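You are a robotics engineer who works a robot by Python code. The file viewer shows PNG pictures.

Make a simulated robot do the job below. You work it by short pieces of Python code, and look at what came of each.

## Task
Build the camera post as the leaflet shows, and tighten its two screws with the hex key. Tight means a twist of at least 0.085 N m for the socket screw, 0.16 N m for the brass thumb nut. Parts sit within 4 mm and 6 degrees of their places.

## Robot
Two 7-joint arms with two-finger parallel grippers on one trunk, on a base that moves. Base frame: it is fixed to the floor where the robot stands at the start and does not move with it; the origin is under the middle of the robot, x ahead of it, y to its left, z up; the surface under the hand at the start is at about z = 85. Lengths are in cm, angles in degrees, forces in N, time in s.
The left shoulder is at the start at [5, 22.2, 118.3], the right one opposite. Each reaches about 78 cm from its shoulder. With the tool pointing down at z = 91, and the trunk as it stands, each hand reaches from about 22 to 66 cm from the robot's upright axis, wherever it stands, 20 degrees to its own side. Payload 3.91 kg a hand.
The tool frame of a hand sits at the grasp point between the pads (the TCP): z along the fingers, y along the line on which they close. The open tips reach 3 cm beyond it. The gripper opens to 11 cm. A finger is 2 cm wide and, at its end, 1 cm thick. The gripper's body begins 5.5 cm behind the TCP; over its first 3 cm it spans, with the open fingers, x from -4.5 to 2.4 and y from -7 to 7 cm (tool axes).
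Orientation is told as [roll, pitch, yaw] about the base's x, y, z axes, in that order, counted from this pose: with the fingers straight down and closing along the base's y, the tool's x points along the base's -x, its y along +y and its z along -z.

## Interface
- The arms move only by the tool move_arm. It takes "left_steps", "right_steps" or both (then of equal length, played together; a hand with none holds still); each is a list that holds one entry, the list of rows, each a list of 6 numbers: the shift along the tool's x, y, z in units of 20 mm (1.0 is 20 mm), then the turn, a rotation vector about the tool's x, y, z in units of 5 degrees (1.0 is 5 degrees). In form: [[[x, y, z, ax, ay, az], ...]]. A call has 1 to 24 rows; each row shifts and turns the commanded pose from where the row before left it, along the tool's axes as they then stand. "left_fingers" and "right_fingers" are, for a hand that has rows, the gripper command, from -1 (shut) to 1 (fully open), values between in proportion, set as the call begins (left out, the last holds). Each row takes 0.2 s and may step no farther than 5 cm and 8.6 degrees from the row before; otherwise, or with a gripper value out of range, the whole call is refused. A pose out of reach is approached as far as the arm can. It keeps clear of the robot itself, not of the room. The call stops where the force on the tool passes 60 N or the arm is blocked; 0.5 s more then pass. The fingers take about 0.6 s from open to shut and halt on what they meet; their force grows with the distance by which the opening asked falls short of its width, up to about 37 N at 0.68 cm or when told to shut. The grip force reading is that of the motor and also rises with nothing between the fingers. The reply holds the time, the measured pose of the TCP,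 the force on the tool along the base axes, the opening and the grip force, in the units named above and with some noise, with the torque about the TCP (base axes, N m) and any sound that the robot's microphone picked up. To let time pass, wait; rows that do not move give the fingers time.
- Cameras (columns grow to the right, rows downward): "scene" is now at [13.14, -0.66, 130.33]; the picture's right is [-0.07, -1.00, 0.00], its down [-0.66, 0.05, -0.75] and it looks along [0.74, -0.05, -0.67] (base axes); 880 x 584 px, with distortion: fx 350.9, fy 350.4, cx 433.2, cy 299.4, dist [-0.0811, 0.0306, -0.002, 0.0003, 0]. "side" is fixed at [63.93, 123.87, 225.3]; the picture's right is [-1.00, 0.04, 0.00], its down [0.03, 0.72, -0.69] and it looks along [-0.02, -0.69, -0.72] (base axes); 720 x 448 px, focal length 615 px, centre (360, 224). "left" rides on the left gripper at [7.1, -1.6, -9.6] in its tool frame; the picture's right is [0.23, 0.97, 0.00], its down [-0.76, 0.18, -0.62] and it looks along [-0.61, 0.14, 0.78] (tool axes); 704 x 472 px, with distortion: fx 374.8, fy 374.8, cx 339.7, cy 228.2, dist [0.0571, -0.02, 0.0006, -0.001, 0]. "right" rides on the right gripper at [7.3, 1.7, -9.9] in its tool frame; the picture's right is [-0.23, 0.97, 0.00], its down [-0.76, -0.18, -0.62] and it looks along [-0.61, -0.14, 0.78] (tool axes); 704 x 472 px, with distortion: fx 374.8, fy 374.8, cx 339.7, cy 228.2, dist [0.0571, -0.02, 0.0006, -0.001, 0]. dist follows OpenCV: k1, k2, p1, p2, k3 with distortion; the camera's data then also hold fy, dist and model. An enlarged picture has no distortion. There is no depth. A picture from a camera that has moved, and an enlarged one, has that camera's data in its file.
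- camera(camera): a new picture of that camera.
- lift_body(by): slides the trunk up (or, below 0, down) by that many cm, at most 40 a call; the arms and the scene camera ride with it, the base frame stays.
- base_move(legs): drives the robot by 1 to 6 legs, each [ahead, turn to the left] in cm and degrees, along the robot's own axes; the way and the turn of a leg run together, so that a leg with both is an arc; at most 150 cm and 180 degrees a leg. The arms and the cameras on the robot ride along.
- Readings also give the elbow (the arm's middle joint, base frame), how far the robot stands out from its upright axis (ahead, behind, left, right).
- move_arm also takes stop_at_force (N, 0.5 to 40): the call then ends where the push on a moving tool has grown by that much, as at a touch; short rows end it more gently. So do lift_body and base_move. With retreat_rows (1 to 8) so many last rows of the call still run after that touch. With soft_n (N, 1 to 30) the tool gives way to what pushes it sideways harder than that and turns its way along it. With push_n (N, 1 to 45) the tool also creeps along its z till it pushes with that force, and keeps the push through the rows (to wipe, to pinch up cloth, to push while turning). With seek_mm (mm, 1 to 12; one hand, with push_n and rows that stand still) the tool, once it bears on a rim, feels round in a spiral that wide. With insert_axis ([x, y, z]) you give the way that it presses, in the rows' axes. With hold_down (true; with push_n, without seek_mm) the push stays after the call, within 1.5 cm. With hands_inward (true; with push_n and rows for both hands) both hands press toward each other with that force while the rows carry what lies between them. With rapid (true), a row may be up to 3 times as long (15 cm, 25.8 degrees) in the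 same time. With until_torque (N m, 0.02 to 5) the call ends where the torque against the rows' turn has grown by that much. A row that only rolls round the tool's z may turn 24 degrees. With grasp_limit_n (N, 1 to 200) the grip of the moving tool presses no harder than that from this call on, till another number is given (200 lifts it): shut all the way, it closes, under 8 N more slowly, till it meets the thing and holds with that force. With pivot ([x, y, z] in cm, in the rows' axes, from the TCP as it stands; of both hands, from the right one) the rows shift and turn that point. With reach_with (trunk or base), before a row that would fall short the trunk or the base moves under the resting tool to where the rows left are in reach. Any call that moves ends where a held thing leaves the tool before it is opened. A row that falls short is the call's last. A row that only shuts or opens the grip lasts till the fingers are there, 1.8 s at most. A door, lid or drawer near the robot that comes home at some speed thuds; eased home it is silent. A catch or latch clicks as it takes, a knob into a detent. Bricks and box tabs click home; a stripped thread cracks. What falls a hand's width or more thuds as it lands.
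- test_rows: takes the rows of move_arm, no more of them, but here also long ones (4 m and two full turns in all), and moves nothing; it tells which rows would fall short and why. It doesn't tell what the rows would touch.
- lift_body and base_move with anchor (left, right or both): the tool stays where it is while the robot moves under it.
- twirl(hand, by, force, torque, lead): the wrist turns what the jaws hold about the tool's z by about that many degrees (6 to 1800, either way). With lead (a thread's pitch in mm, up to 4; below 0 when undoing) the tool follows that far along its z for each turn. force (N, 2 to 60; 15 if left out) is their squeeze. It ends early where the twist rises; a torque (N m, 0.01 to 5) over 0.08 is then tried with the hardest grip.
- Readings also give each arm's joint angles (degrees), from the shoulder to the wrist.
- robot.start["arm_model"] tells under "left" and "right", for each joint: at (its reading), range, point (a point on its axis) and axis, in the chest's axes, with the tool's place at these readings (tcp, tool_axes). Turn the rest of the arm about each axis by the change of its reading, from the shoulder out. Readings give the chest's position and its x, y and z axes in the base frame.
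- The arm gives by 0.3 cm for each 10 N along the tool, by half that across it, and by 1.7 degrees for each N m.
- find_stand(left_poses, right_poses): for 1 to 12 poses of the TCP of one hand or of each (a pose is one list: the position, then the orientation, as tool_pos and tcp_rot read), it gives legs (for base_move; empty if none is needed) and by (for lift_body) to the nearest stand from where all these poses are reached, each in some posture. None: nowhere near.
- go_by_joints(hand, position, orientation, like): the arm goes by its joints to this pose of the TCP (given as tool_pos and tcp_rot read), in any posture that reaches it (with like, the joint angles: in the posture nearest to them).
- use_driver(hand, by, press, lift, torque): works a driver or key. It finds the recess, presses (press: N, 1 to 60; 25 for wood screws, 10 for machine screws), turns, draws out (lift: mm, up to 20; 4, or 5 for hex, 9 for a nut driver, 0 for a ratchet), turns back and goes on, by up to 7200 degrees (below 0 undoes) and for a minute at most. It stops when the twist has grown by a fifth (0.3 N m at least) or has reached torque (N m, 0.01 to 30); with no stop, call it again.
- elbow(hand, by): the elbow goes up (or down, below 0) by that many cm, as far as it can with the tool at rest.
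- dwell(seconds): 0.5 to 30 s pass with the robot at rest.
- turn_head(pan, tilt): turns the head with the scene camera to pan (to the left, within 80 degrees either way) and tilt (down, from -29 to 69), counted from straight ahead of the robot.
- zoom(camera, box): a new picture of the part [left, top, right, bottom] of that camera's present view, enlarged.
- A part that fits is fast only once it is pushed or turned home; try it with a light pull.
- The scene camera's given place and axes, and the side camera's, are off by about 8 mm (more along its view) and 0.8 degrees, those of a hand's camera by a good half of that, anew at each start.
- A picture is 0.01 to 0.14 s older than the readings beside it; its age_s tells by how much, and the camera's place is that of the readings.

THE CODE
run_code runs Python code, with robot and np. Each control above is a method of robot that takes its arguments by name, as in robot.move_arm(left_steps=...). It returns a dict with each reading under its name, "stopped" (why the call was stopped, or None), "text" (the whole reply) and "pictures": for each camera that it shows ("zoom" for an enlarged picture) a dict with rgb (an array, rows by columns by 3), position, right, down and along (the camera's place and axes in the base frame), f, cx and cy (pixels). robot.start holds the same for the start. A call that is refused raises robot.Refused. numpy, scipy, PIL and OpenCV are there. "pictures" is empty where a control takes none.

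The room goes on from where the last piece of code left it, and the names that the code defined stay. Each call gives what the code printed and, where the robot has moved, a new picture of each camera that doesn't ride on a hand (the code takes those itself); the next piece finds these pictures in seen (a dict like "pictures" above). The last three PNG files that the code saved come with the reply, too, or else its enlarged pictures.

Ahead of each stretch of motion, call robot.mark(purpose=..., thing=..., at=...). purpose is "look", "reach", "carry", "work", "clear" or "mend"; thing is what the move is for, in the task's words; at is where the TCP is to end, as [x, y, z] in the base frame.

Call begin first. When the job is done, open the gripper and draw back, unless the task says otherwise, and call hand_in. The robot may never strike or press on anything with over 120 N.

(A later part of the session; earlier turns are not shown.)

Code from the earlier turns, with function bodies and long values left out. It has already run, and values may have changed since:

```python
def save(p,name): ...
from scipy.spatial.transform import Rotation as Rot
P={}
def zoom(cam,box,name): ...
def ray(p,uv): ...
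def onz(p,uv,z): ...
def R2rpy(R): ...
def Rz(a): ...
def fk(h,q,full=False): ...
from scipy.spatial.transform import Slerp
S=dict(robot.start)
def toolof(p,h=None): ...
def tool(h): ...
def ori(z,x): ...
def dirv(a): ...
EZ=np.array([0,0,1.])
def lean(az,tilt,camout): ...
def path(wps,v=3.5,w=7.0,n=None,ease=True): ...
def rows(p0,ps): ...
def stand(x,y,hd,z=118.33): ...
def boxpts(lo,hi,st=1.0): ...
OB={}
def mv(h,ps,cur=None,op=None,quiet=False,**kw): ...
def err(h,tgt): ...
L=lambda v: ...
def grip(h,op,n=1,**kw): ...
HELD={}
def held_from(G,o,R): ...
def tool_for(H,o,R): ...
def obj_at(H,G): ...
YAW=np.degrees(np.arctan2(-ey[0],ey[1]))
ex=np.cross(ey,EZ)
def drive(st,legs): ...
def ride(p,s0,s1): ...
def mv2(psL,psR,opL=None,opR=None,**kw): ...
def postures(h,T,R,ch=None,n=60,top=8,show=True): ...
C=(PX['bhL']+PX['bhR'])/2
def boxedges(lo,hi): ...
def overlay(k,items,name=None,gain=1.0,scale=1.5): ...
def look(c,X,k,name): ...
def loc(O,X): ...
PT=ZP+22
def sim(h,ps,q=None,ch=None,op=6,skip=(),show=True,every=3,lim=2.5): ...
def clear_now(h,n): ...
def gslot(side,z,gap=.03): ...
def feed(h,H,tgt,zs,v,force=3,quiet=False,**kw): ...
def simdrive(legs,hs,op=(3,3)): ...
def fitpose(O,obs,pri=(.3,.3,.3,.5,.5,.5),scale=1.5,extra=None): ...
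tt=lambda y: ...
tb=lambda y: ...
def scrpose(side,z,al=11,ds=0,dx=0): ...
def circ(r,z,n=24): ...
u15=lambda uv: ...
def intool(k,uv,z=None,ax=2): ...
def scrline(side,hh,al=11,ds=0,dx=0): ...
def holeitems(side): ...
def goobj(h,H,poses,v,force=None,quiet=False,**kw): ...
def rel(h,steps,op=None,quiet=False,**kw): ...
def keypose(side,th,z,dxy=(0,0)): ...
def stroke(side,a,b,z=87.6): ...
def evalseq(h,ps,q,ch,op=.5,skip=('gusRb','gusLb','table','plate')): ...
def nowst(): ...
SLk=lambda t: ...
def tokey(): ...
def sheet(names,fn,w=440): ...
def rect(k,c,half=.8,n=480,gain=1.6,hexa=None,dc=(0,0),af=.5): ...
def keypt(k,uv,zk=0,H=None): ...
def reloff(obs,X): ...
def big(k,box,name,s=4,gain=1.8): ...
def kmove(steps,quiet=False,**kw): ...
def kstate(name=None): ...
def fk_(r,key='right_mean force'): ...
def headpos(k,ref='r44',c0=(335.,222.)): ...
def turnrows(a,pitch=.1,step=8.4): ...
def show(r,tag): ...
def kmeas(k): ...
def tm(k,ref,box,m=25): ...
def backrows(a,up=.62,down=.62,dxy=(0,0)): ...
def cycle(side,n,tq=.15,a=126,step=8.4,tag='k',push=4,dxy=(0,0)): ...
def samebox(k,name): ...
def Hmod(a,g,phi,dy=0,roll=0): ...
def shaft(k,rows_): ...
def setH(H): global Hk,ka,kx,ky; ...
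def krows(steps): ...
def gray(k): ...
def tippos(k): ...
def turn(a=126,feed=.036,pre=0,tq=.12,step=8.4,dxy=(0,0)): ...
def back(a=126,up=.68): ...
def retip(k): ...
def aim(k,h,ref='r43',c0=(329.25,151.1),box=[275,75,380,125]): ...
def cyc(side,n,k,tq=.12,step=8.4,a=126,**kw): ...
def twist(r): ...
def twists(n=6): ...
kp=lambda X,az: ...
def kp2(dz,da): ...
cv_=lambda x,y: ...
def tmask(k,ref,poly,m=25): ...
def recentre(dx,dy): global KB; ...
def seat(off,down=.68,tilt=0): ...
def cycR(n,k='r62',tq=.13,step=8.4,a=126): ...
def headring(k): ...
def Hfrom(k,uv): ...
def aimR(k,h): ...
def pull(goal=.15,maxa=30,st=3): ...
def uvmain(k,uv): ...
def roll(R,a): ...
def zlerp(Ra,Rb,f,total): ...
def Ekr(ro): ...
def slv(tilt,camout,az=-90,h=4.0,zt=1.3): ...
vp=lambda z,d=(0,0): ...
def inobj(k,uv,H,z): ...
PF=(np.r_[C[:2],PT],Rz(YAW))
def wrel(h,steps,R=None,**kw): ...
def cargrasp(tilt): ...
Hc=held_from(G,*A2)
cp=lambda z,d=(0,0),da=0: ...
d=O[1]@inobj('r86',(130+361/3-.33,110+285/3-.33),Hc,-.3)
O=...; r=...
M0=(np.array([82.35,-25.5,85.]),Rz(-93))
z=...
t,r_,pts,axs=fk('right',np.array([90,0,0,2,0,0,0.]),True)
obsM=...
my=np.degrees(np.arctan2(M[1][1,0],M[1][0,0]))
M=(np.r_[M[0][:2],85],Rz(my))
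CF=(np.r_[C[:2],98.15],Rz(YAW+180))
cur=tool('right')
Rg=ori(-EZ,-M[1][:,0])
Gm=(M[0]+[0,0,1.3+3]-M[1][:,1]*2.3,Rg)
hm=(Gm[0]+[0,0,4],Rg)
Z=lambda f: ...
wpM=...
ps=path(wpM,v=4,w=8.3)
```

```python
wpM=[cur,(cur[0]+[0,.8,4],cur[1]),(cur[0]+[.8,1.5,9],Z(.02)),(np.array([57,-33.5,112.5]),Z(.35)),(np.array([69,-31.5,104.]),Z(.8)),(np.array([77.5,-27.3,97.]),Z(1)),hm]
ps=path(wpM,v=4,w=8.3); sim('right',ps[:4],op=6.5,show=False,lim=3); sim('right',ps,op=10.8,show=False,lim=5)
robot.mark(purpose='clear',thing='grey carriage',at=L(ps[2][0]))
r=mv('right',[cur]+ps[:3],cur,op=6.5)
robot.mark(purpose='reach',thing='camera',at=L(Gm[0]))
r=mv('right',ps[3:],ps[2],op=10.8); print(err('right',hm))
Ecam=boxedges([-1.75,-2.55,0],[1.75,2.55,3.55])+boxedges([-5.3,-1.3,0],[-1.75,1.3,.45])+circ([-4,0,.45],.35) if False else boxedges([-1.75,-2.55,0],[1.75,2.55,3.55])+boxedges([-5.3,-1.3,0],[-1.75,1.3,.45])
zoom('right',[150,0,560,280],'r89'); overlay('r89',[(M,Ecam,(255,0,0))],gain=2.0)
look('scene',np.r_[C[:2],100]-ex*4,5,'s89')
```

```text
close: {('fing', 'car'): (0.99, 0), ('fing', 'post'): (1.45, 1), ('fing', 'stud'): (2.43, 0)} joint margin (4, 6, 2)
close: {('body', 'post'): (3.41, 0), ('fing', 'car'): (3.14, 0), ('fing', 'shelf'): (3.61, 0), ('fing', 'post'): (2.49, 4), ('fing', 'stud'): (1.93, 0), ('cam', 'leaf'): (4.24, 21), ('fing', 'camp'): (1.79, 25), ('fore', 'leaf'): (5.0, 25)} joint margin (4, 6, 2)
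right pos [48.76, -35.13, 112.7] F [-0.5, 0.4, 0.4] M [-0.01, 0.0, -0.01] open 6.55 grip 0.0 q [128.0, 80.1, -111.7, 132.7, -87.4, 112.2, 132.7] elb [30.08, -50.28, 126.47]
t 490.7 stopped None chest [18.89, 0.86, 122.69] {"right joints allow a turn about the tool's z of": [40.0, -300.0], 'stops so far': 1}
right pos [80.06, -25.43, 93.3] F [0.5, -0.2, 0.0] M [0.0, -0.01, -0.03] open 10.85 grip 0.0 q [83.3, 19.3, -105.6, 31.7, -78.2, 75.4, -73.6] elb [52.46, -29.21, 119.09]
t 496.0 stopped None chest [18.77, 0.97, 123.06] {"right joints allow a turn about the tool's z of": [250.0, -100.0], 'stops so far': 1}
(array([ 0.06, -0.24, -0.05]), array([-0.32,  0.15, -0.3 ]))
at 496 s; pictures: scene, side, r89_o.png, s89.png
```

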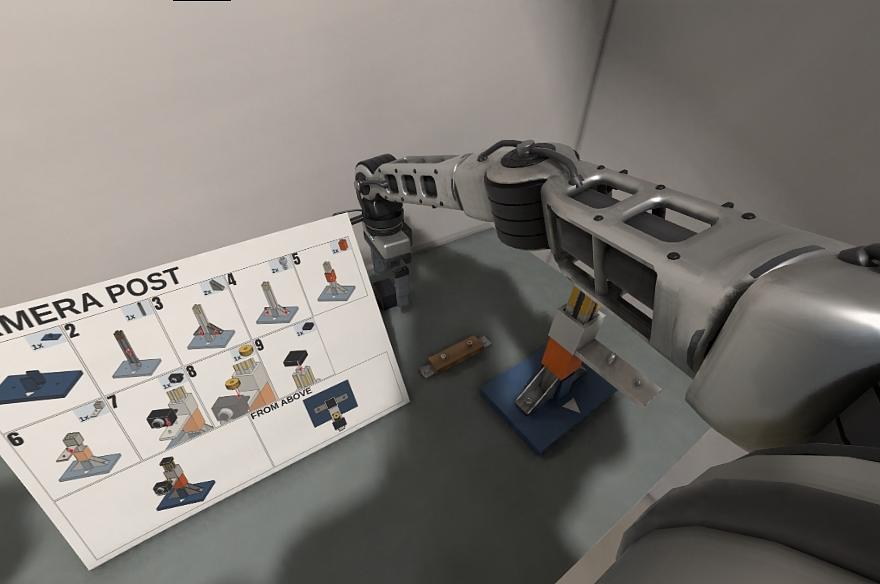

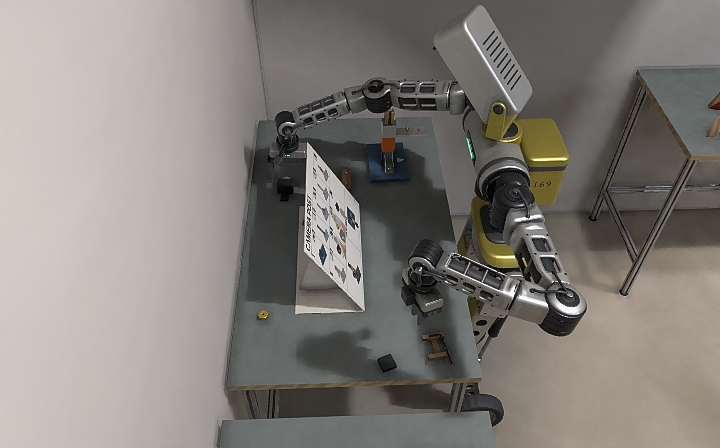

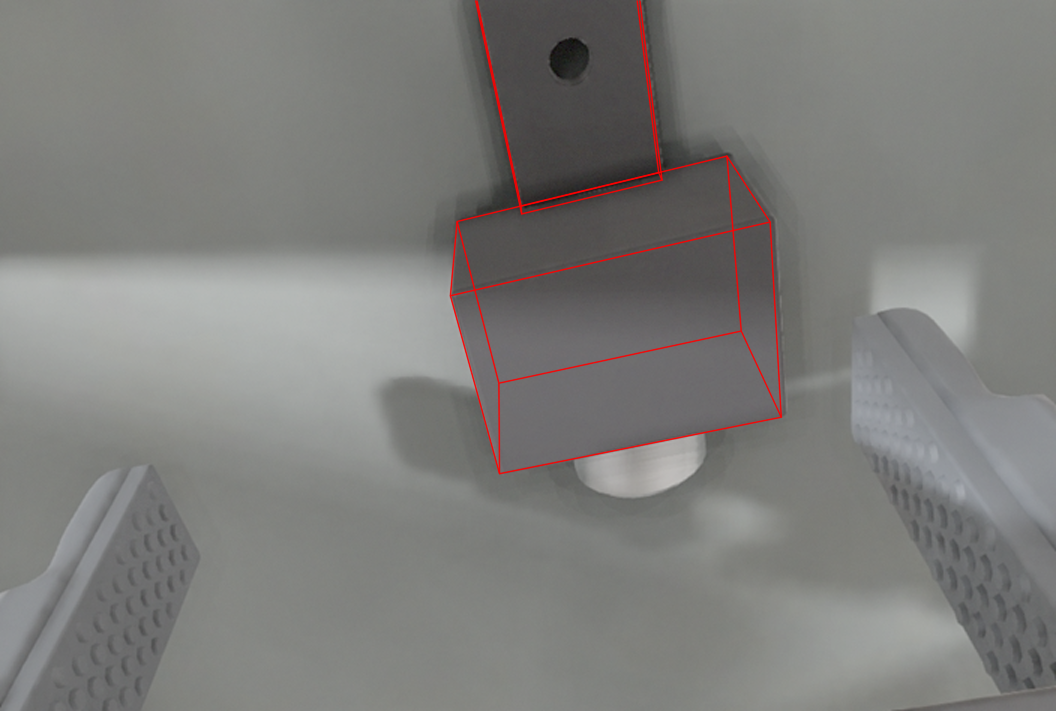

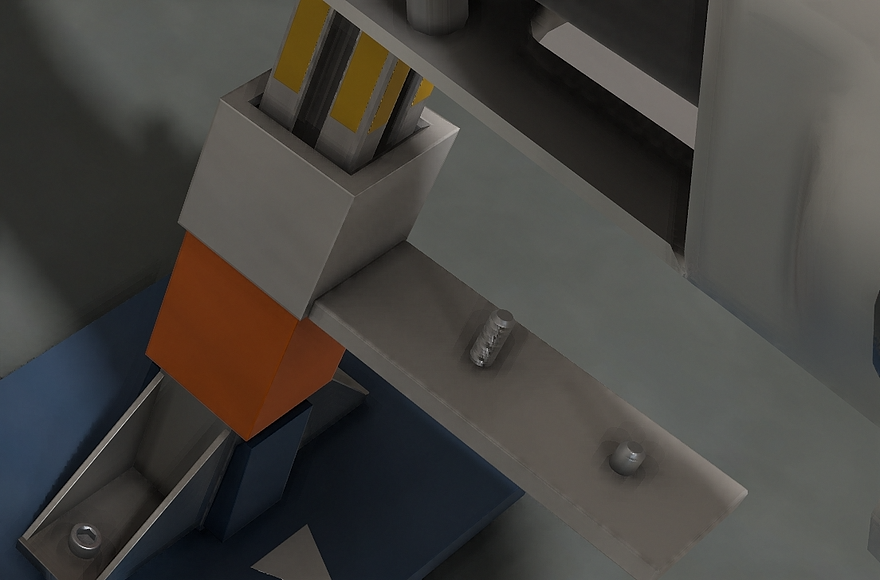

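```python
cur=tool('right')
for ext in (1.3,.9,.5,0):
    Gm2=(Gm[0]+M[1][:,1]*ext+M[1][:,0]*.1,Rg); ps=path([cur,Gm2],v=1.5); t=robot.test_rows(right_steps=[rows(cur,ps)])['text']; q=sim('right',ps,op=10.8,show=False,lim=0); print(ext,t[:80],q.round(0))
    if 'every row' in t and q[3]>16: break
r=mv('right',ps,cur); print(err('right',Gm2),clear_now('right','post'))
r=grip('right',0,6,grasp_limit_n=7)
r=grip('right',0,2,grasp_limit_n=200)
zoom('right',[150,0,560,280],'r90'); Mg=(M[0]-M[1][:,1]*(2.3-ext),M[1]); overlay('r90',[(Mg,Ecam,(255,0,0))],gain=2.0)
```

```text
2 [ 80.9 -25.6  90.5] [  77.    6. -104.    4.  -75.   76.  -88.] elb [ 53. -22. 116.] err 0.28
3 [ 81.2 -25.6  89.7] [  76.    5. -106.    3.  -73.   75.  -89.] elb [ 53. -22. 115.] err 0.67
4 [ 81.3 -25.6  89.3] [  75.    3. -107.    2.  -71.   76.  -92.] elb [ 52. -21. 115.] err 5.66
close: {} joint margin (0, 4, 4)
1.3 right hand would fall short: row 4 (row 4: joint 4 at its end (1 is at the shoul [  75.    3. -107.    2.  -71.   76.  -92.]
3 [ 80.8 -25.5  89.7] [  76.    5. -104.    2.  -75.   76.  -90.] elb [ 53. -22. 115.] err 1.40
4 [ 80.9 -25.5  89.3] [  74.    1. -105.    2.  -72.   76.  -94.] elb [ 52. -20. 115.] err 8.17
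close: {('fore', 'leaf'): (-0.86, 4)} joint margin (0, 4, 3)
0.9 right hand would fall short: row 5 (row 5: joint 4 at its end (1 is at the shoul [  74.    1. -105.    2.  -72.   76.  -94.]
close: {} joint margin (5, 4, 4)
0.5 every row is in reach [  76.    8. -104.    7.  -76.   74.  -87.]
close: {} joint margin (20, 4, 4)
0 every row is in reach [  78.   15. -105.   22.  -77.   73.  -79.]
right pos [80.07, -25.47, 89.3] F [0.6, -0.1, 0.2] M [-0.02, 0.01, 0.0] open 10.85 grip 0.1 q [78.2, 15.3, -104.7, 23.1, -77.8, 72.4, -78.5] elb [52.69, -26.99, 116.47]
t 497.5 stopped None chest [18.76, 0.96, 123.06] {"right joints allow a turn about the tool's z of": [250.0, -90.0], 'stops so far': 1}
(array([-0.08,  0.04,  0.04]), array([ 0.12, -0.05,  0.21])) 7.068247998566013
right pos [80.09, -25.46, 89.32] F [-0.4, 0.0, 1.1] M [-0.05, -0.02, 0.03] open 5.15 grip 7.7 q [78.2, 15.3, -104.7, 23.1, -77.8, 72.4, -78.4] elb [52.67, -27.2, 116.43]
t 502.6 stopped None chest [18.77, 0.97, 123.06] {'left_mean force': [0.08, 0.07, -0.1], 'right_mean force': [0.04, 0.02, 0.15], "right joints allow a turn about the tool's z of": [250.0, -90.0], 'stops so far': 1}
right pos [80.09, -25.46, 89.32] F [0.0, 0.2, 0.0] M [0.0, 0.01, 0.01] open 5.11 grip 34.4 q [78.2, 15.3, -104.7, 23.1, -77.8, 72.4, -78.4] elb [52.67, -27.2, 116.43]
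t 503.1 stopped None chest [18.77, 0.97, 123.06] {'left_mean force': [-0.01, -0.4, 0.14], 'right_mean force': [0.2, 0.15, 0.0], "right joints allow a turn about the tool's z of": [250.0, -90.0], 'stops so far': 1}
at 503 s; pictures: scene, side, r90_o.png
```

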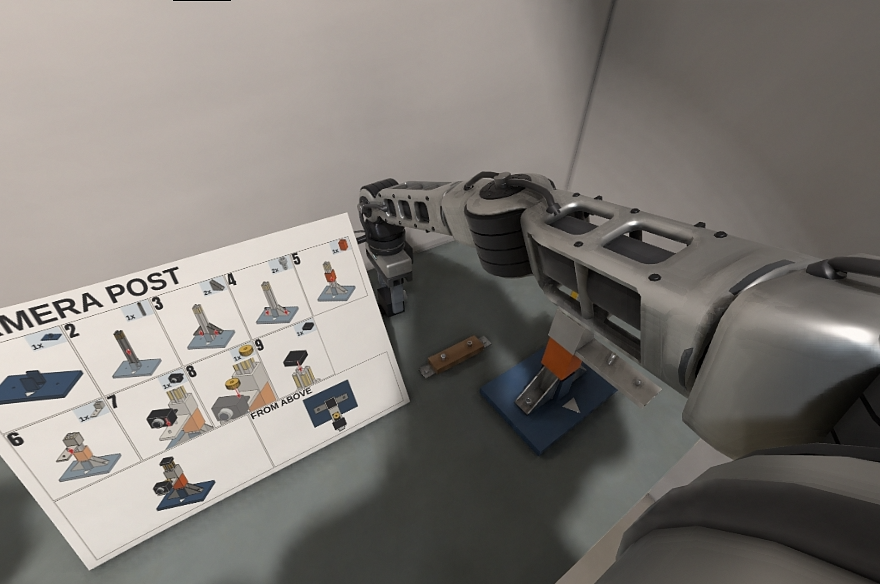

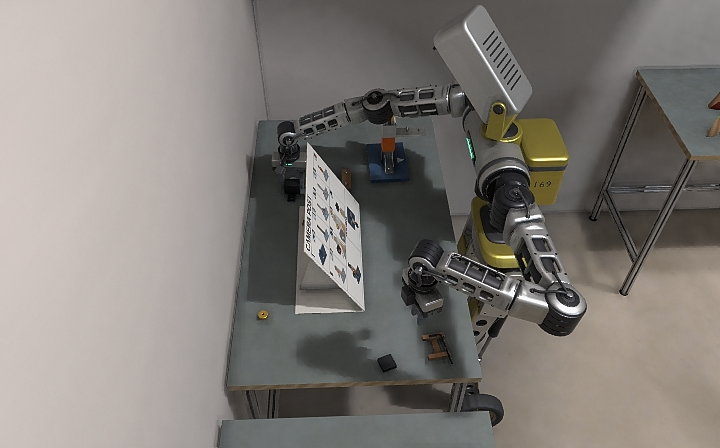

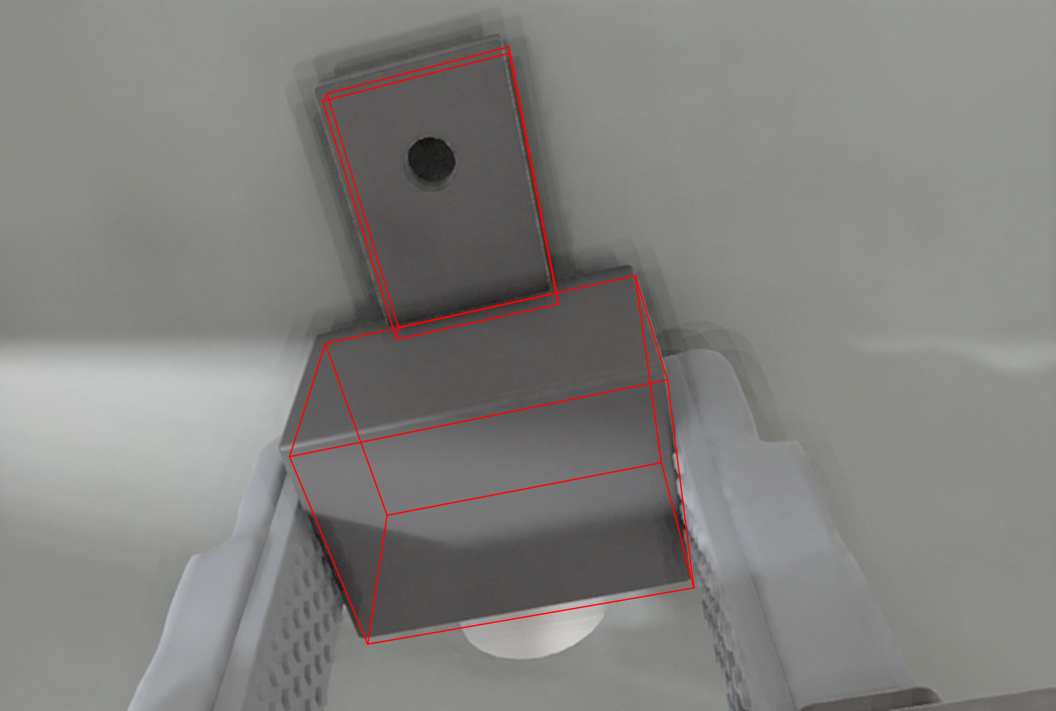

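```python
G=toolof(P['r90'])
obs=[((-1.75,-2.58,3.55),(280,449)),((-1.75,2.58,3.55),(664,368)),((1.75,-2.58,3.55),(360,636)),((1.75,2.58,3.55),(693,578)),((-1.75,-2.58,0),(319,336)),((-1.75,2.58,0),(633,266))]
M2=fitpose(Mg,[('r90',X,uv) for X,uv in obs],pri=(.3,.3,.08,.2,.2,1)); Hm=held_from(G,*M2); print(Hm)
for z,uv in ((.45,(431,165)),(0,(432,158))): print(inobj('r90',u15(uv),Hm,z).round(2))
print(inobj('r90',u15((406,166)),Hm,.45).round(2),inobj('r90',u15((456,162)),Hm,.45).round(2),inobj('r90',u15((316,91)),Hm,.45).round(2),inobj('r90',u15((502,41)),Hm,.45).round(2))
campts=np.vstack([boxpts([-1.75,-2.6,0],[1.75,2.6,3.55],1.),boxpts([-5.4,-1.35,0],[-1.75,1.35,.45],1.),boxpts([1.75,-1.2,.6],[3.3,1.2,3],1.)])
HELD['right']=campts@Hm[1].T+Hm[0]
mp=lambda dz,d=(0,0,0),da=0:tool_for(Hm,CF[0]+CF[1]@[10,0,.75+dz]+d,Rz(YAW+180+da))
cur=tool('right')
ps=path([cur,(cur[0]+[-.4,0,2.2],cur[1]),tool_for(Hm,np.array([72,-28.5,95.]),Rz(my-12)),tool_for(Hm,np.array([56,-26,102.]),Rz(my-40)),tool_for(Hm,np.array([42,-27.5,103.5]),Rz(my-68)),mp(3.8,(-.3,3,0),5),mp(2.4)],v=3.8,w=7)
print(len(ps)); q=sim('right',ps,op=5.1,every=3,skip=('camp','table'),lim=5)
q=sim('right',[mp(1),mp(0)],q,op=5.1,every=3,skip=('camp','table','stud','shelf'),lim=5)
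print(robot.test_rows(right_steps=[rows(cur,ps+[mp(0)])[:24]])['text'])
```

```text
fit [-0.147 -0.035 -0.016  0.027 -0.005  0.191] +- [0.029 0.017 0.045 0.186 0.186 0.285] res [ 0.4 -0.7  0.2  0.1  0.6  0.7 -0.5  0.5 -0.5 -0.  -0.3 -0.4]
(array([0.199, 0.025, 4.38 ]), array([[-1.   , -0.   ,  0.002],
       [-0.   ,  1.   ,  0.001],
       [-0.002,  0.001, -1.   ]]))
[-4.01 -0.03  0.45]
[-3.99 -0.04  0.  ]
[-4.08 -0.38  0.45] [-3.97  0.33  0.45] [-5.29 -1.29  0.45] [-5.3   1.29  0.45]
17
0 [ 79.6 -25.4  91.2] [  81.   19. -105.   32.  -79.   73.  -74.] elb [ 52. -29. 118.] err 0.00
3 [ 72.3 -28.7  99.1] [  95.   44. -109.   74.  -82.   77.  -46.] elb [ 47. -40. 124.] err 0.00
6 [ 62.5 -27.  104.4] [ 106.   58. -109.  104.  -84.   82.  -13.] elb [ 41. -46. 127.] err 0.00
9 [ 51.7 -26.2 107. ] [ 113.   73. -109.  130.  -83.   88.   18.] elb [ 34. -49. 127.] err 0.00
11 [ 44.4 -27.  107.8] [ 117.   85. -108.  144.  -81.   94.   35.] elb [ 28. -51. 125.] err 0.38
12 [ 41.6 -27.6 107.9] [ 118.   92. -106.  144.  -80.   97.   41.] elb [ 25. -51. 123.] err 4.28
13 [ 39.1 -30.2 107.7] [ 118.  104. -103.  144.  -81.  102.   37.] elb [ 19. -51. 120.] err 6.03
14 [ 37.5 -34.1 107.2] [115. 116. -99. 144. -84. 106.  28.] elb [ 14. -49. 118.] err 4.43
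15 [ 37.5 -36.6 106.4] [112. 119. -99. 144. -87. 105.  25.] elb [ 12. -48. 118.] err 1.90
16 [ 37.7 -37.8 105.7] [110. 120. -99. 144. -89. 103.  23.] elb [ 11. -48. 118.] err 0.41
close: {('fore', 'leaf'): (4.63, 0), ('drum', 'leaf'): (4.89, 1), ('cam', 'leaf'): (1.86, 4), ('held', 'leaf'): (4.52, 5), ('fing', 'stud'): (4.08, 15), ('held', 'car'): (2.4, 16), ('held', 'shelf'): (2.39, 16), ('held', 'post'): (3.06, 16), ('held', 'stud'): (0.57, 16), ('fing', 'shelf'): (3.81, 16), ('held', 'sleeve'): (4.12, 16)} joint margin (0, 4, 11)
0 [ 37.7 -37.8 104.3] [ 108.  121. -102.  144.  -92.  100.   23.] elb [ 11. -48. 118.] err 0.52
1 [ 37.7 -37.8 103.3] [ 107.  121. -104.  144.  -94.   98.   22.] elb [ 11. -48. 119.] err 0.51
close: {('held', 'sleeve'): (2.72, 1), ('held', 'car'): (2.4, 1), ('held', 'post'): (3.06, 1), ('cam', 'post'): (4.45, 1)} joint margin (0, 4, 0)
right hand would fall short: row 13, 14 (row 13: joint 4 at its end (1 is at the shoulder); short by 3.1 cm and 7.0 degrees; the last pose is in reach with the trunk moved by -5.0 cm; with reach_with the robot looks for a place from which the rows are in reach)
at 503 s; pictures: scene, side
```

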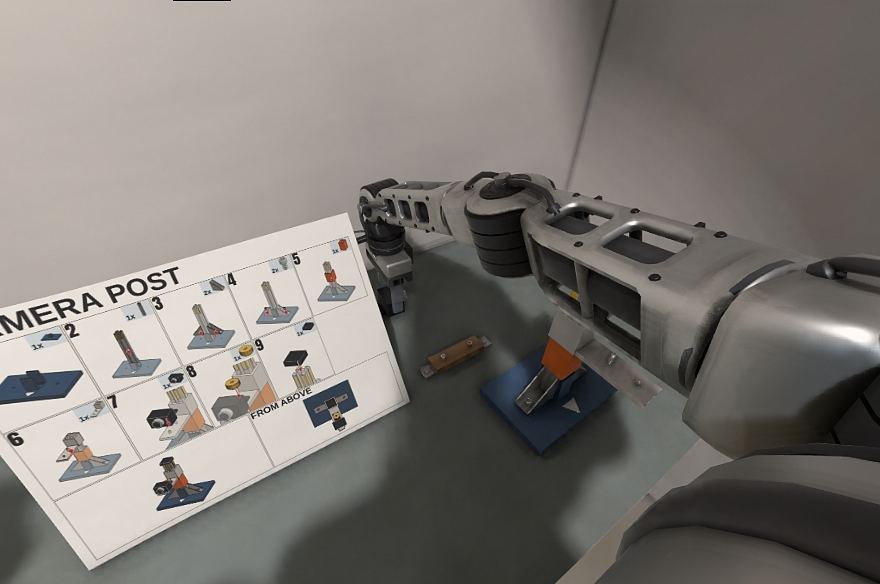

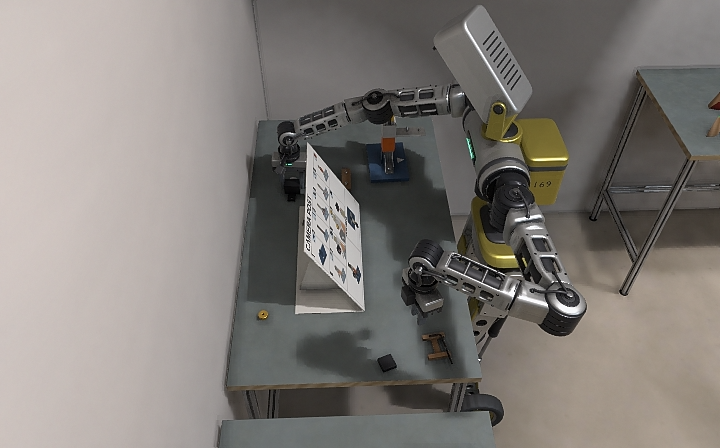

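```python
N0=np.array([86.4,24.7,85.5]); look('side',N0,16,'d91'); big('d91',[280,150,440,300],'a1',s=5,gain=1.2)
look('side',np.array([73.6,24.4,111.]),8,'d91l')
cL=tool('left'); print(cL,np.round(S['left_joint angles']))
save(P['s_leaf78'],'a2.png')
```

```text
(array([ 46.592,  41.162, 108.034]), array([[-0.937, -0.35 ,  0.   ],
       [-0.35 ,  0.937,  0.001],
       [-0.   ,  0.   , -1.   ]])) [ 89. 100. -80. 128.  96. -97.  49.]
at 503 s; pictures: a1.png, d91l.png, a2.png
```

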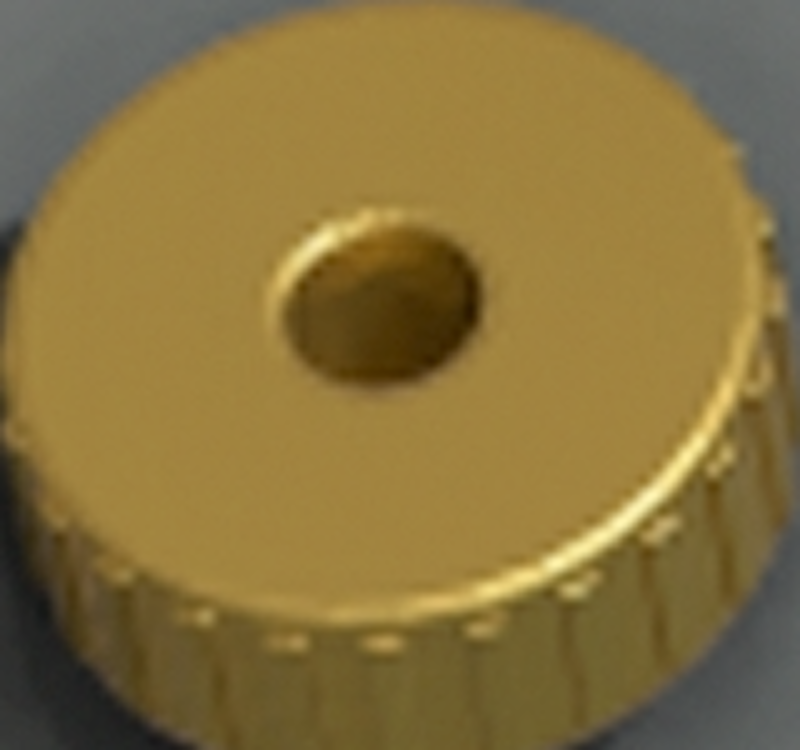

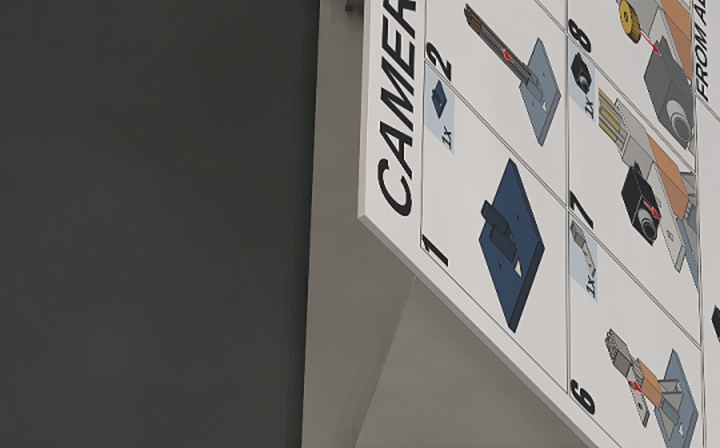

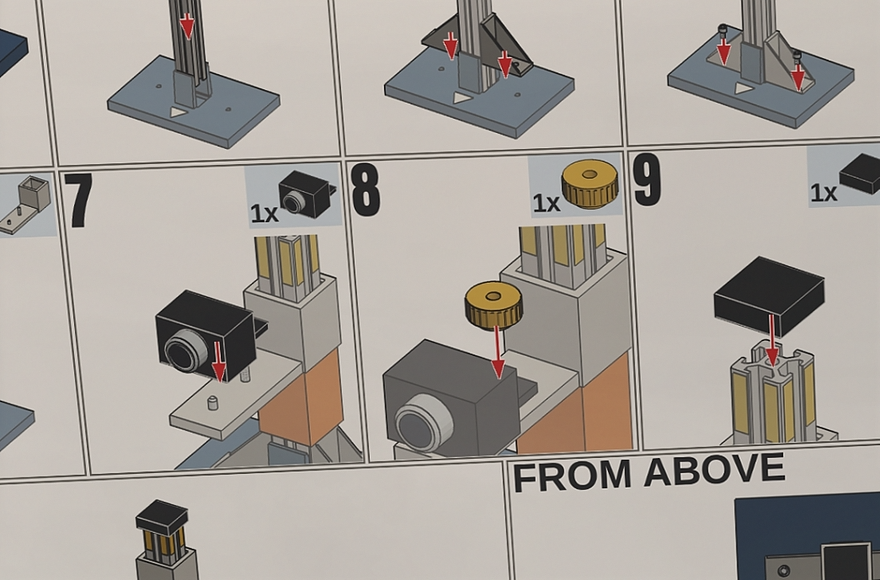

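```python
N0=onz(P['d91'],(355.2,209.6),86.05); print(N0, onz(P['d91l'],(362,217),111.3)); NB=np.r_[N0[:2],85.]
OB['cap']=(np.array([53.4,41.1,85.6]),np.array([1.9,1.9,.6]),Rz(20)); HELD['left']=None
def nutgrasp(az,tilt,camout):
    R=lean(az,tilt,camout); e=dirv(az); t=np.radians(tilt); low=e*np.cos(t)-EZ*np.sin(t)  # towards the fingers' lower edge
    corner=NB+[0,0,.15]+e*.25; return corner-low*1.0-R[:,2]*3,R
for az,tilt,co in ((140,35,True),(135,38,True),(145,33,True),(140,35,False)):
    Gn_=nutgrasp(az,tilt,co); hn=(Gn_[0]-Gn_[1][:,2]*2+[0,0,2],Gn_[1]); sl=Slerp([0,1],Rot.from_matrix([cL[1],Gn_[1]]))
    ps=path([cL,(np.array([63,39,102.]),sl(.5).as_matrix()),(np.array([78,32,95.]),sl(.95).as_matrix()),hn,Gn_],v=4,w=8)
    print('\n',az,tilt,co,Gn_[0].round(2),len(ps)); q=sim('left',ps,op=4.5,every=5,lim=5); print(robot.test_rows(left_steps=[rows(cL,ps)[:24]])['text'][:200])
```

```text
[86.423 24.783 86.05 ] [ 73.513  24.38  111.3  ]

 140 35 True [85.54 25.52 88.18] 14
0 [ 48.5  41.1 107.4] [ 88.  98. -81. 126.  94. -94.  45.] elb [ 22.  53. 123.] err 0.00
5 [ 66.2  38.1 100.6] [ 81.  75. -88. 100.  88. -62.  10.] elb [ 33.  51. 122.] err 0.00
10 [82.1 28.6 93.5] [ 72.  41. -85.  57. 100. -47. -31.] elb [ 46.  41. 116.] err 0.00
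13 [85.5 25.5 88.2] [ 68.  24. -80.  30. 106. -46. -48.] elb [ 50.  33. 113.] err 0.00
close: {('drum', 'leaf'): (4.83, 11), ('fing', 'table'): (0.15, 13), ('fore', 'leaf'): (4.33, 13)} joint margin (18, 4, 0)
every row is in reach

 135 38 True [85.5  25.71 88.13] 14
0 [ 48.4  41.1 107.5] [ 88.  98. -81. 126.  94. -94.  45.] elb [ 21.  53. 123.] err 0.00
5 [ 65.6  38.3 100.9] [ 81.  77. -88. 101.  90. -61.   7.] elb [ 32.  52. 122.] err 0.00
10 [81.9 29.  93.5] [ 71.  42. -83.  55. 107. -47. -42.] elb [ 46.  42. 116.] err 0.00
13 [85.5 25.7 88.1] [ 67.  22. -78.  24. 113. -48. -62.] elb [ 50.  33. 112.] err 0.00
close: {('fing', 'table'): (0.15, 13), ('cam', 'table'): (4.79, 13)} joint margin (18, 4, 0)
every row is in reach

 145 33 True [85.57 25.38 88.21] 14
0 [ 48.5  41.1 107.4] [ 88.  98. -81. 126.  94. -94.  46.] elb [ 22.  53. 123.] err 0.00
5 [ 66.3  38.1 100.6] [ 81.  74. -88. 100.  86. -64.  14.] elb [ 34.  51. 122.] err 0.00
10 [82.2 28.4 93.5] [ 73.  41. -86.  59.  94. -47. -21.] elb [ 47.  41. 116.] err 0.00
13 [85.6 25.4 88.2] [ 68.  25. -82.  34. 100. -44. -36.] elb [ 50.  34. 113.] err 0.00
close: {('body', 'leaf'): (4.58, 9), ('drum', 'leaf'): (3.51, 11), ('fore', 'leaf'): (3.45, 13), ('fing', 'table'): (0.15, 13)} joint margin (18, 4, 0)
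every row is in reach

 140 35 False [85.54 25.52 88.18] 20
0 [ 47.6  41.1 107.7] [ 88.  98. -80. 125.  96. -96.  52.] elb [ 21.  53. 123.] err 0.00
5 [ 57.9  40.  104.1] [ 84.  83. -85. 103. 102. -83.  79.] elb [ 29.  52. 123.] err 0.00
10 [68.  37.4 99.8] [ 79.  69. -87.  84. 107. -65. 107.] elb [ 36.  50. 121.] err 0.00
15 [78.9 31.4 94.6] [ 74.  50. -89.  66. 105. -47. 141.] elb [ 44.  45. 118.] err 0.00
19 [85.5 25.5 88.2] [ 69.  24. -85.  30. 110. -45. 131.] elb [ 50.  33. 113.] err 0.00
close: {('drum', 'leaf'): (4.87, 17), ('fing', 'table'): (0.15, 19), ('fore', 'leaf'): (4.34, 19)} joint margin (19, 4, 0)
every row is in reach
at 503 s; pictures: scene, side
```

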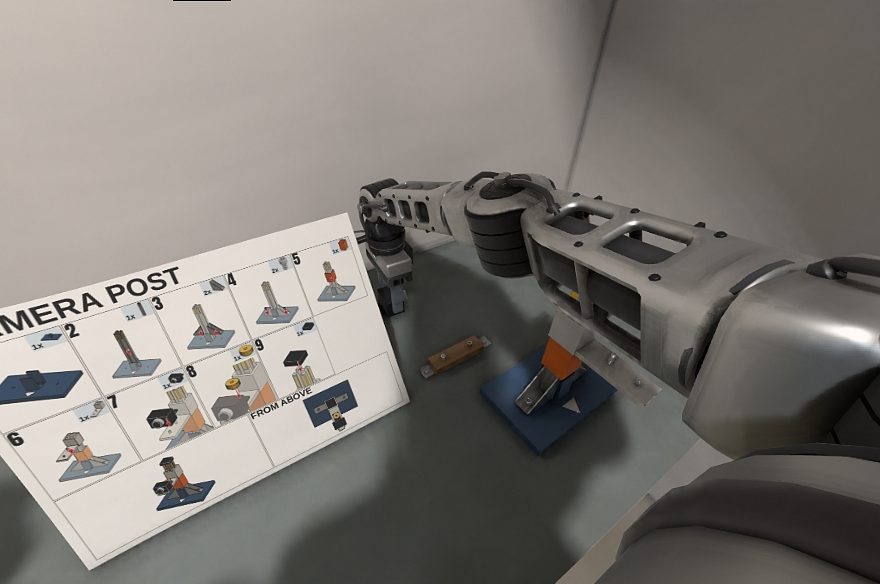

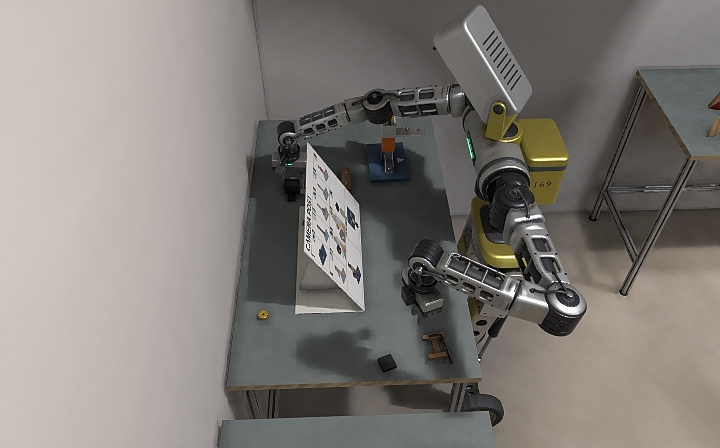

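```python
Gn_=nutgrasp(140,35,True); hn=(Gn_[0]-Gn_[1][:,2]*1.6+[0,0,1.5],Gn_[1]); sl=Slerp([0,1],Rot.from_matrix([cL[1],Gn_[1]]))
psL=path([cL,(np.array([63,39.5,102.]),sl(.5).as_matrix()),(np.array([78,32.5,95.]),sl(.95).as_matrix()),hn],v=4,w=8)
cR=tool('right'); stQ=nowst(); legP=[[-5.7,0],[0,-27]]; stP=drive(stQ,legP); print(stP)
waitR=tool_for(Hm,np.array([55,-14,104.]),Rz(-128))
psR=path([cR,(cR[0]+[-.4,-.1,2.2],cR[1]),tool_for(Hm,np.array([72,-30,95.5]),Rz(my-8)),tool_for(Hm,np.array([61,-25,102.]),Rz(my-22)),waitR],v=3.5,w=7,n=len(psL)); print(len(psL),len(psR))
qR=sim('right',psR,op=5.1,every=3,skip=('camp','table'),lim=5)
waitL=(np.array([50,31,98.]),lean(125,35,True)); qL=sim('left',path([Gn_,hn,(np.array([76,33,95.]),Gn_[1]),(np.array([62,34.5,97.]),lean(132,35,True)),waitL],v=4),sim('left',psL+[Gn_],op=4.5,show=False),op=2.6,every=4,lim=5)
simdrive(legP,{'right':(waitR,qR),'left':(waitL,qL)},op=(5.1,2.6))
chP=stand(*stP,122.8); wRP=ride(waitR,stQ,stP); wLP=ride(waitL,stQ,stP); print(wRP[0],wLP[0])
ps=path([wRP,mp(3.8,(-.3,3,0),5),mp(2.4)],v=3,w=7); q=sim('right',ps+[mp(0)],qR,chP,op=5.1,every=2,skip=('camp','table'),lim=5)
```

```text
[ 13.07    0.962 -26.92 ]
13 13
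0 [ 79.7 -25.5  91.1] [  81.   19. -105.   31.  -79.   73.  -75.] elb [ 52. -29. 118.] err 0.00
3 [ 73.5 -29.9  98.7] [  94.   42. -108.   68.  -81.   77.  -55.] elb [ 47. -40. 124.] err 0.00
6 [ 64.8 -27.9 104.5] [ 104.   56. -108.   98.  -83.   82.  -29.] elb [ 42. -45. 127.] err 0.00
9 [ 57.9 -21.5 107.6] [ 110.   56. -107.  116.  -80.   85.   -1.] elb [ 41. -45. 129.] err 0.00
12 [ 54.9 -14.1 108.4] [ 111.   45. -104.  122.  -78.   83.   22.] elb [ 45. -41. 130.] err 0.00
close: {('fore', 'leaf'): (4.67, 0), ('drum', 'leaf'): (5.0, 0), ('cam', 'leaf'): (2.8, 4), ('held', 'leaf'): (4.49, 7), ('held', 'strut'): (3.96, 12)} joint margin (22, 4, 12)
close: {('fing', 'table'): (0.15, 13)} joint margin (18, 4, 0)
0 [85.1 25.9 90.2] [ 69.  29. -82.  38. 104. -46. -42.] elb [ 49.  36. 114.] err 0.00
4 [73.5 33.5 95.5] [ 71.  62. -85.  82. 100. -45. -30.] elb [ 38.  49. 118.] err 0.00
8 [57.9 34.  97.4] [ 67.  90. -87. 115. 101. -41. -35.] elb [ 26.  53. 122.] err 0.00
11 [50. 31. 98.] [ 64. 101. -90. 131.  97. -37. -35.] elb [ 20.  53. 125.] err 0.00
close: {('fing', 'table'): (2.22, 0)} joint margin (13, 4, 11)
end [ 13.07    0.962 -26.92 ] {('left', 'body', 'strut'): (2.4, [13.0, 1.0, -27.0])}
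[ 38.355 -28.887 108.38 ] [54.529 13.541 98.   ]
0 [ 38.1 -29.7 108.3] [ 111.   47. -105.  122.  -77.   83.   23.] elb [ 16. -49. 130.] err 0.00
2 [ 37.4 -33.4 107.5] [ 111.   53. -107.  120.  -79.   84.   27.] elb [ 14. -50. 129.] err 0.00
4 [ 37.6 -37.  106.1] [ 110.   57. -109.  117.  -82.   83.   28.] elb [ 12. -50. 128.] err 0.00
6 [ 37.7 -37.8 103.3] [ 107.   57. -111.  116.  -85.   80.   28.] elb [ 12. -50. 127.] err 0.00
close: {('held', 'car'): (2.4, 6), ('held', 'shelf'): (-0.01, 6), ('fing', 'stud'): (3.63, 6), ('held', 'post'): (3.06, 6), ('held', 'stud'): (0.17, 6), ('fing', 'shelf'): (1.47, 6), ('held', 'sleeve'): (2.72, 6), ('cam', 'post'): (4.45, 6)} joint margin (22, 4, 0)
at 503 s; pictures: none, as the robot has not moved
```

```python
robot.mark(purpose='reach',thing='brass thumb nut (left hand; the right hand brings the camera to the front)',at=L(Gn_[0]))
r=mv2(psL,psR,opL=4.6); print(err('left',hn),err('right',waitR))
Enut=circ([0,0,1.05],1.33)+circ([0,0,.2],1.33) if False else [(np.array([1.33*np.cos(a),1.33*np.sin(a),z]),np.array([1.33*np.cos(a+np.pi/12),1.33*np.sin(a+np.pi/12),z])) for z in (0,1.05) for a in np.arange(24)*np.pi/12]
zoom('left',[200,60,500,270],'l92'); overlay('l92',[((NB,np.eye(3)),Enut,(255,0,0))],gain=1.3); look('side',N0+[0,0,1],12,'d92')
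```

```text
left pos [84.92, 25.91, 91.19] F [0.9, 0.2, 0.0] M [0.0, -0.01, 0.02] open 4.58 grip 0.0 q [69.9, 30.8, -81.4, 42.9, 100.8, -46.6, -38.4] elb [48.83, 36.57, 113.82]
right pos [54.94, -14.03, 108.35] F [0.2, -0.1, -0.9] M [0.02, 0.01, -0.04] open 5.11 grip 34.5 q [112.6, 44.7, -106.2, 121.4, -76.7, 81.9, 21.6] elb [45.15, -40.76, 130.72]
t 506.2 stopped None chest [18.83, 0.93, 122.7] {"left joints allow a turn about the tool's z of": [130.0, -220.0], "right joints allow a turn about the tool's z of": [160.0, -190.0], 'stops so far': 1}
(array([ 0.14, -0.32,  0.  ]), array([0.28, 0.09, 0.21])) (array([ 0.09,  0.23, -0.07]), array([-0.14, -0.05,  0.08]))
at 506 s; pictures: scene, side, l92_o.png, d92.png
```

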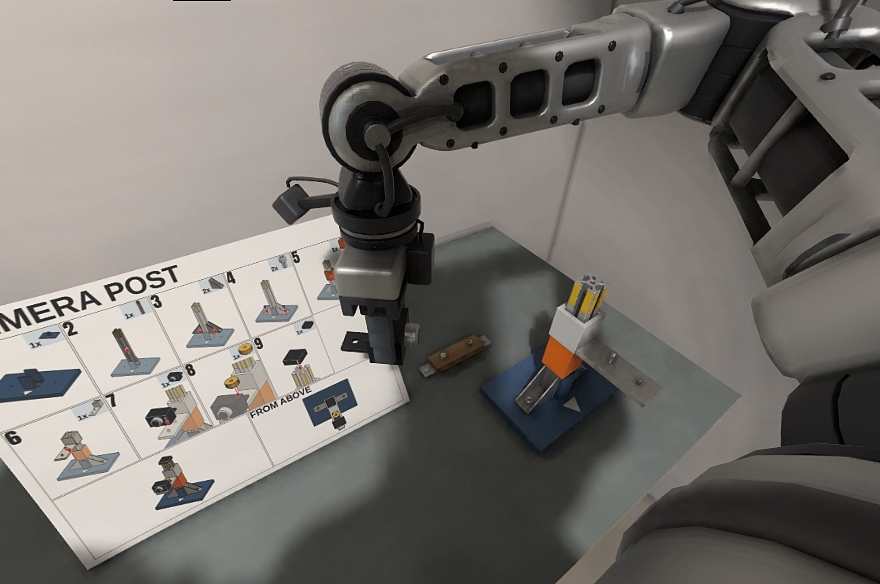

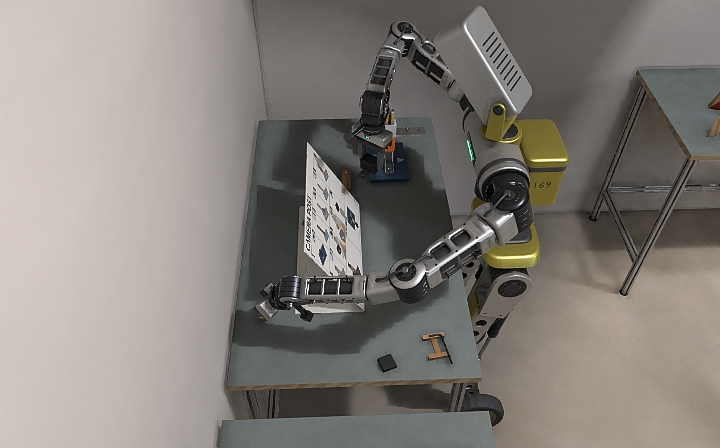

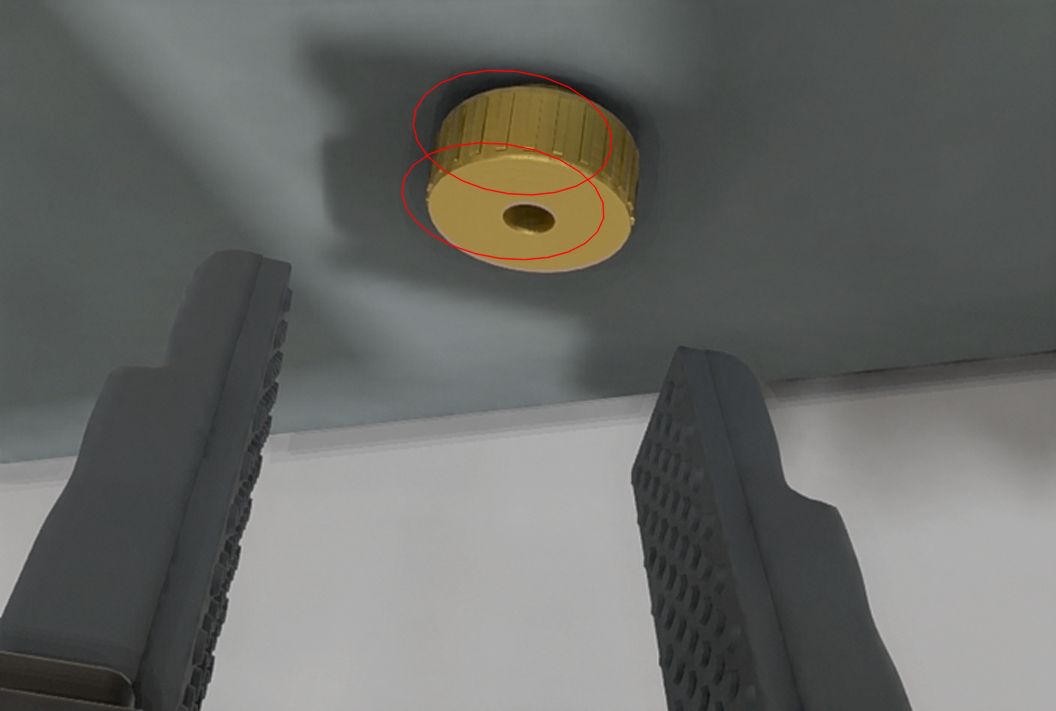

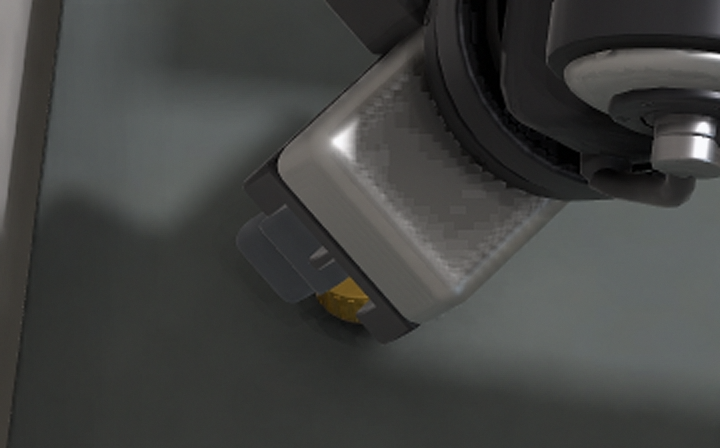

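```python
for z in (86.0,86.1,86.2,86.3): print(z,onz(P['l92'],u15((529,218)),z).round(2),onz(P['d91'],(355.2,209.6),z).round(2))
o,d=ray(P['l92'],u15((529,218))); a=ray(P['l92'],u15((428,196)))[1]; b=ray(P['l92'],u15((635,228)))[1]; an=np.arccos(a@b); print('dist for D=2.6,2.7',2.6/an,2.7/an,o+d*2.6/an,o+d*2.7/an)
print(toolof(P['l92'])[0],S['left_tool_pos'],hn[0])
```

```text
86.0 [86.87 24.94 86.  ] [86.43 24.75 86.  ]
86.1 [86.73 25.03 86.1 ] [86.41 24.82 86.1 ]
86.2 [86.6  25.11 86.2 ] [86.4  24.89 86.2 ]
86.3 [86.46 25.19 86.3 ] [86.38 24.96 86.3 ]
dist for D=2.6,2.7 16.50998991411725 17.14498952619868 [86.037 25.448 86.609] [86.497 25.169 86.272]
[84.978 25.792 90.993] [84.92, 25.91, 91.19] [84.838 26.113 90.992]
at 506 s; pictures: none, as the robot has not moved
```

```python
NB=np.array([86.55,25.1,85.]); Gn_=nutgrasp(140,35,True); cur=toolof(P['l92']); cur=((cur[0]+np.array(S['left_tool_pos']))/2*[0,0,1]+cur[0]*[1,1,0],cur[1])
ps=path([cur,(Gn_[0]+[0,0,.7],Gn_[1])],v=1.0,ease=False)+[(Gn_[0]+[0,0,z],Gn_[1]) for z in (.45,.25,.1,0)]
r=mv('left',ps,cur,stop_at_force=3); print(err('left',Gn_))
zoom('left',[200,60,500,270],'l93'); print(onz(P['l93'],(352,236),86.2))
```

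```text
left pos [85.58, 26.12, 88.09] F [0.7, 0.1, 0.1] M [-0.02, -0.01, -0.03] open 4.58 grip 0.1 q [67.0, 25.1, -77.7, 31.5, 103.7, -46.3, -48.2] elb [49.34, 33.68, 112.16]
t 508.2 stopped None chest [18.84, 0.93, 122.7] {"left joints allow a turn about the tool's z of": [120.0, -220.0], 'stops so far': 1}
(array([-0.15,  0.09, -0.12]), array([-0.06, -0.22, -0.33]))
[85.525 26.438 86.2  ]
at 508 s; pictures: scene, side, l93.png
```

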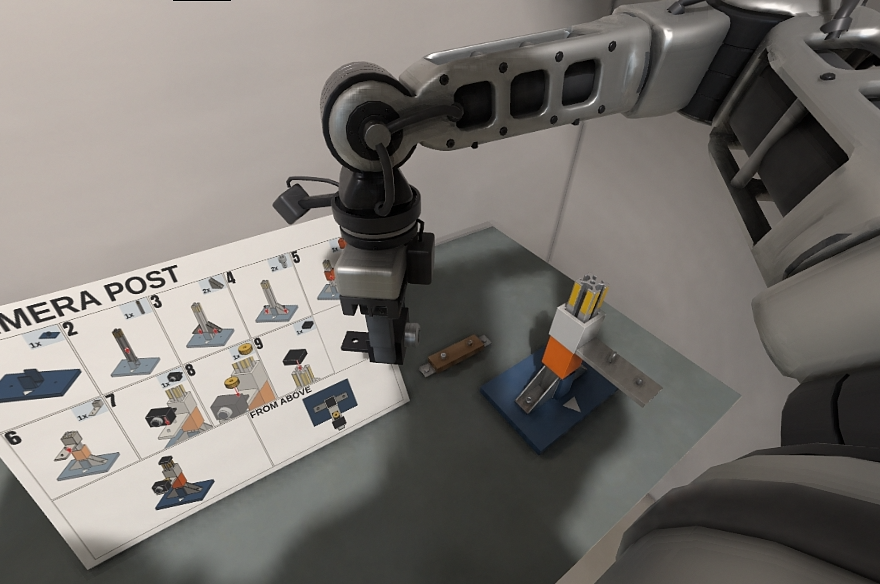

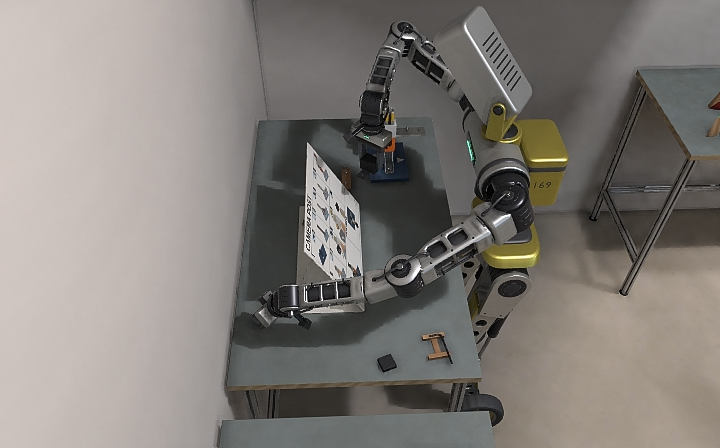

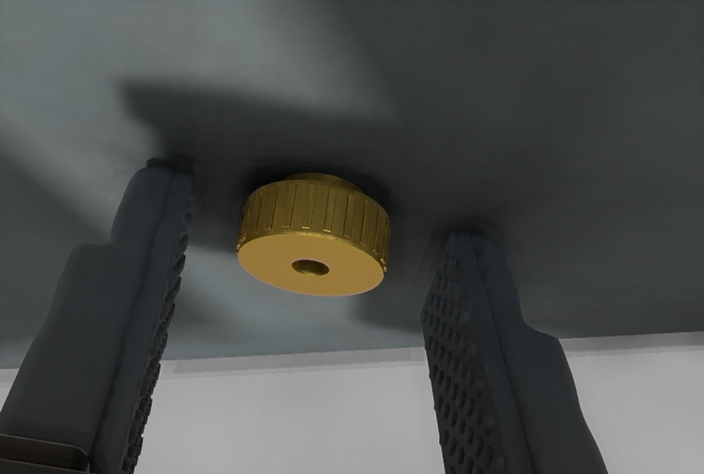

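```python
G=toolof(P['l93']); o,d=ray(P['l93'],(310,267)); an=np.arccos(ray(P['l93'],(238,253))[1]@ray(P['l93'],(385,277))[1])
for D in (2.6,2.65):
    X=o+d*D/an; print(D,X.round(2),'in tool: top',(G[1].T@(X-G[0])).round(2),'bottom of knurl',(G[1].T@(X-[0,0,.9]-G[0])).round(2))
print([onz(P['l93'],(310,267),z).round(2) for z in (86.2,86.3,86.4)])
```

```text
2.6 [86.15 25.3  86.35] in tool: top [ 0.26 -0.08  1.91] bottom of knurl [ 0.78 -0.08  2.64]
2.65 [86.37 25.15 86.23] in tool: top [ 0.11 -0.05  2.16] bottom of knurl [ 0.63 -0.05  2.89]
[array([86.43, 25.1 , 86.2 ]), array([86.24, 25.23, 86.3 ]), array([86.05, 25.36, 86.4 ])]
at 508 s; pictures: none, as the robot has not moved
```

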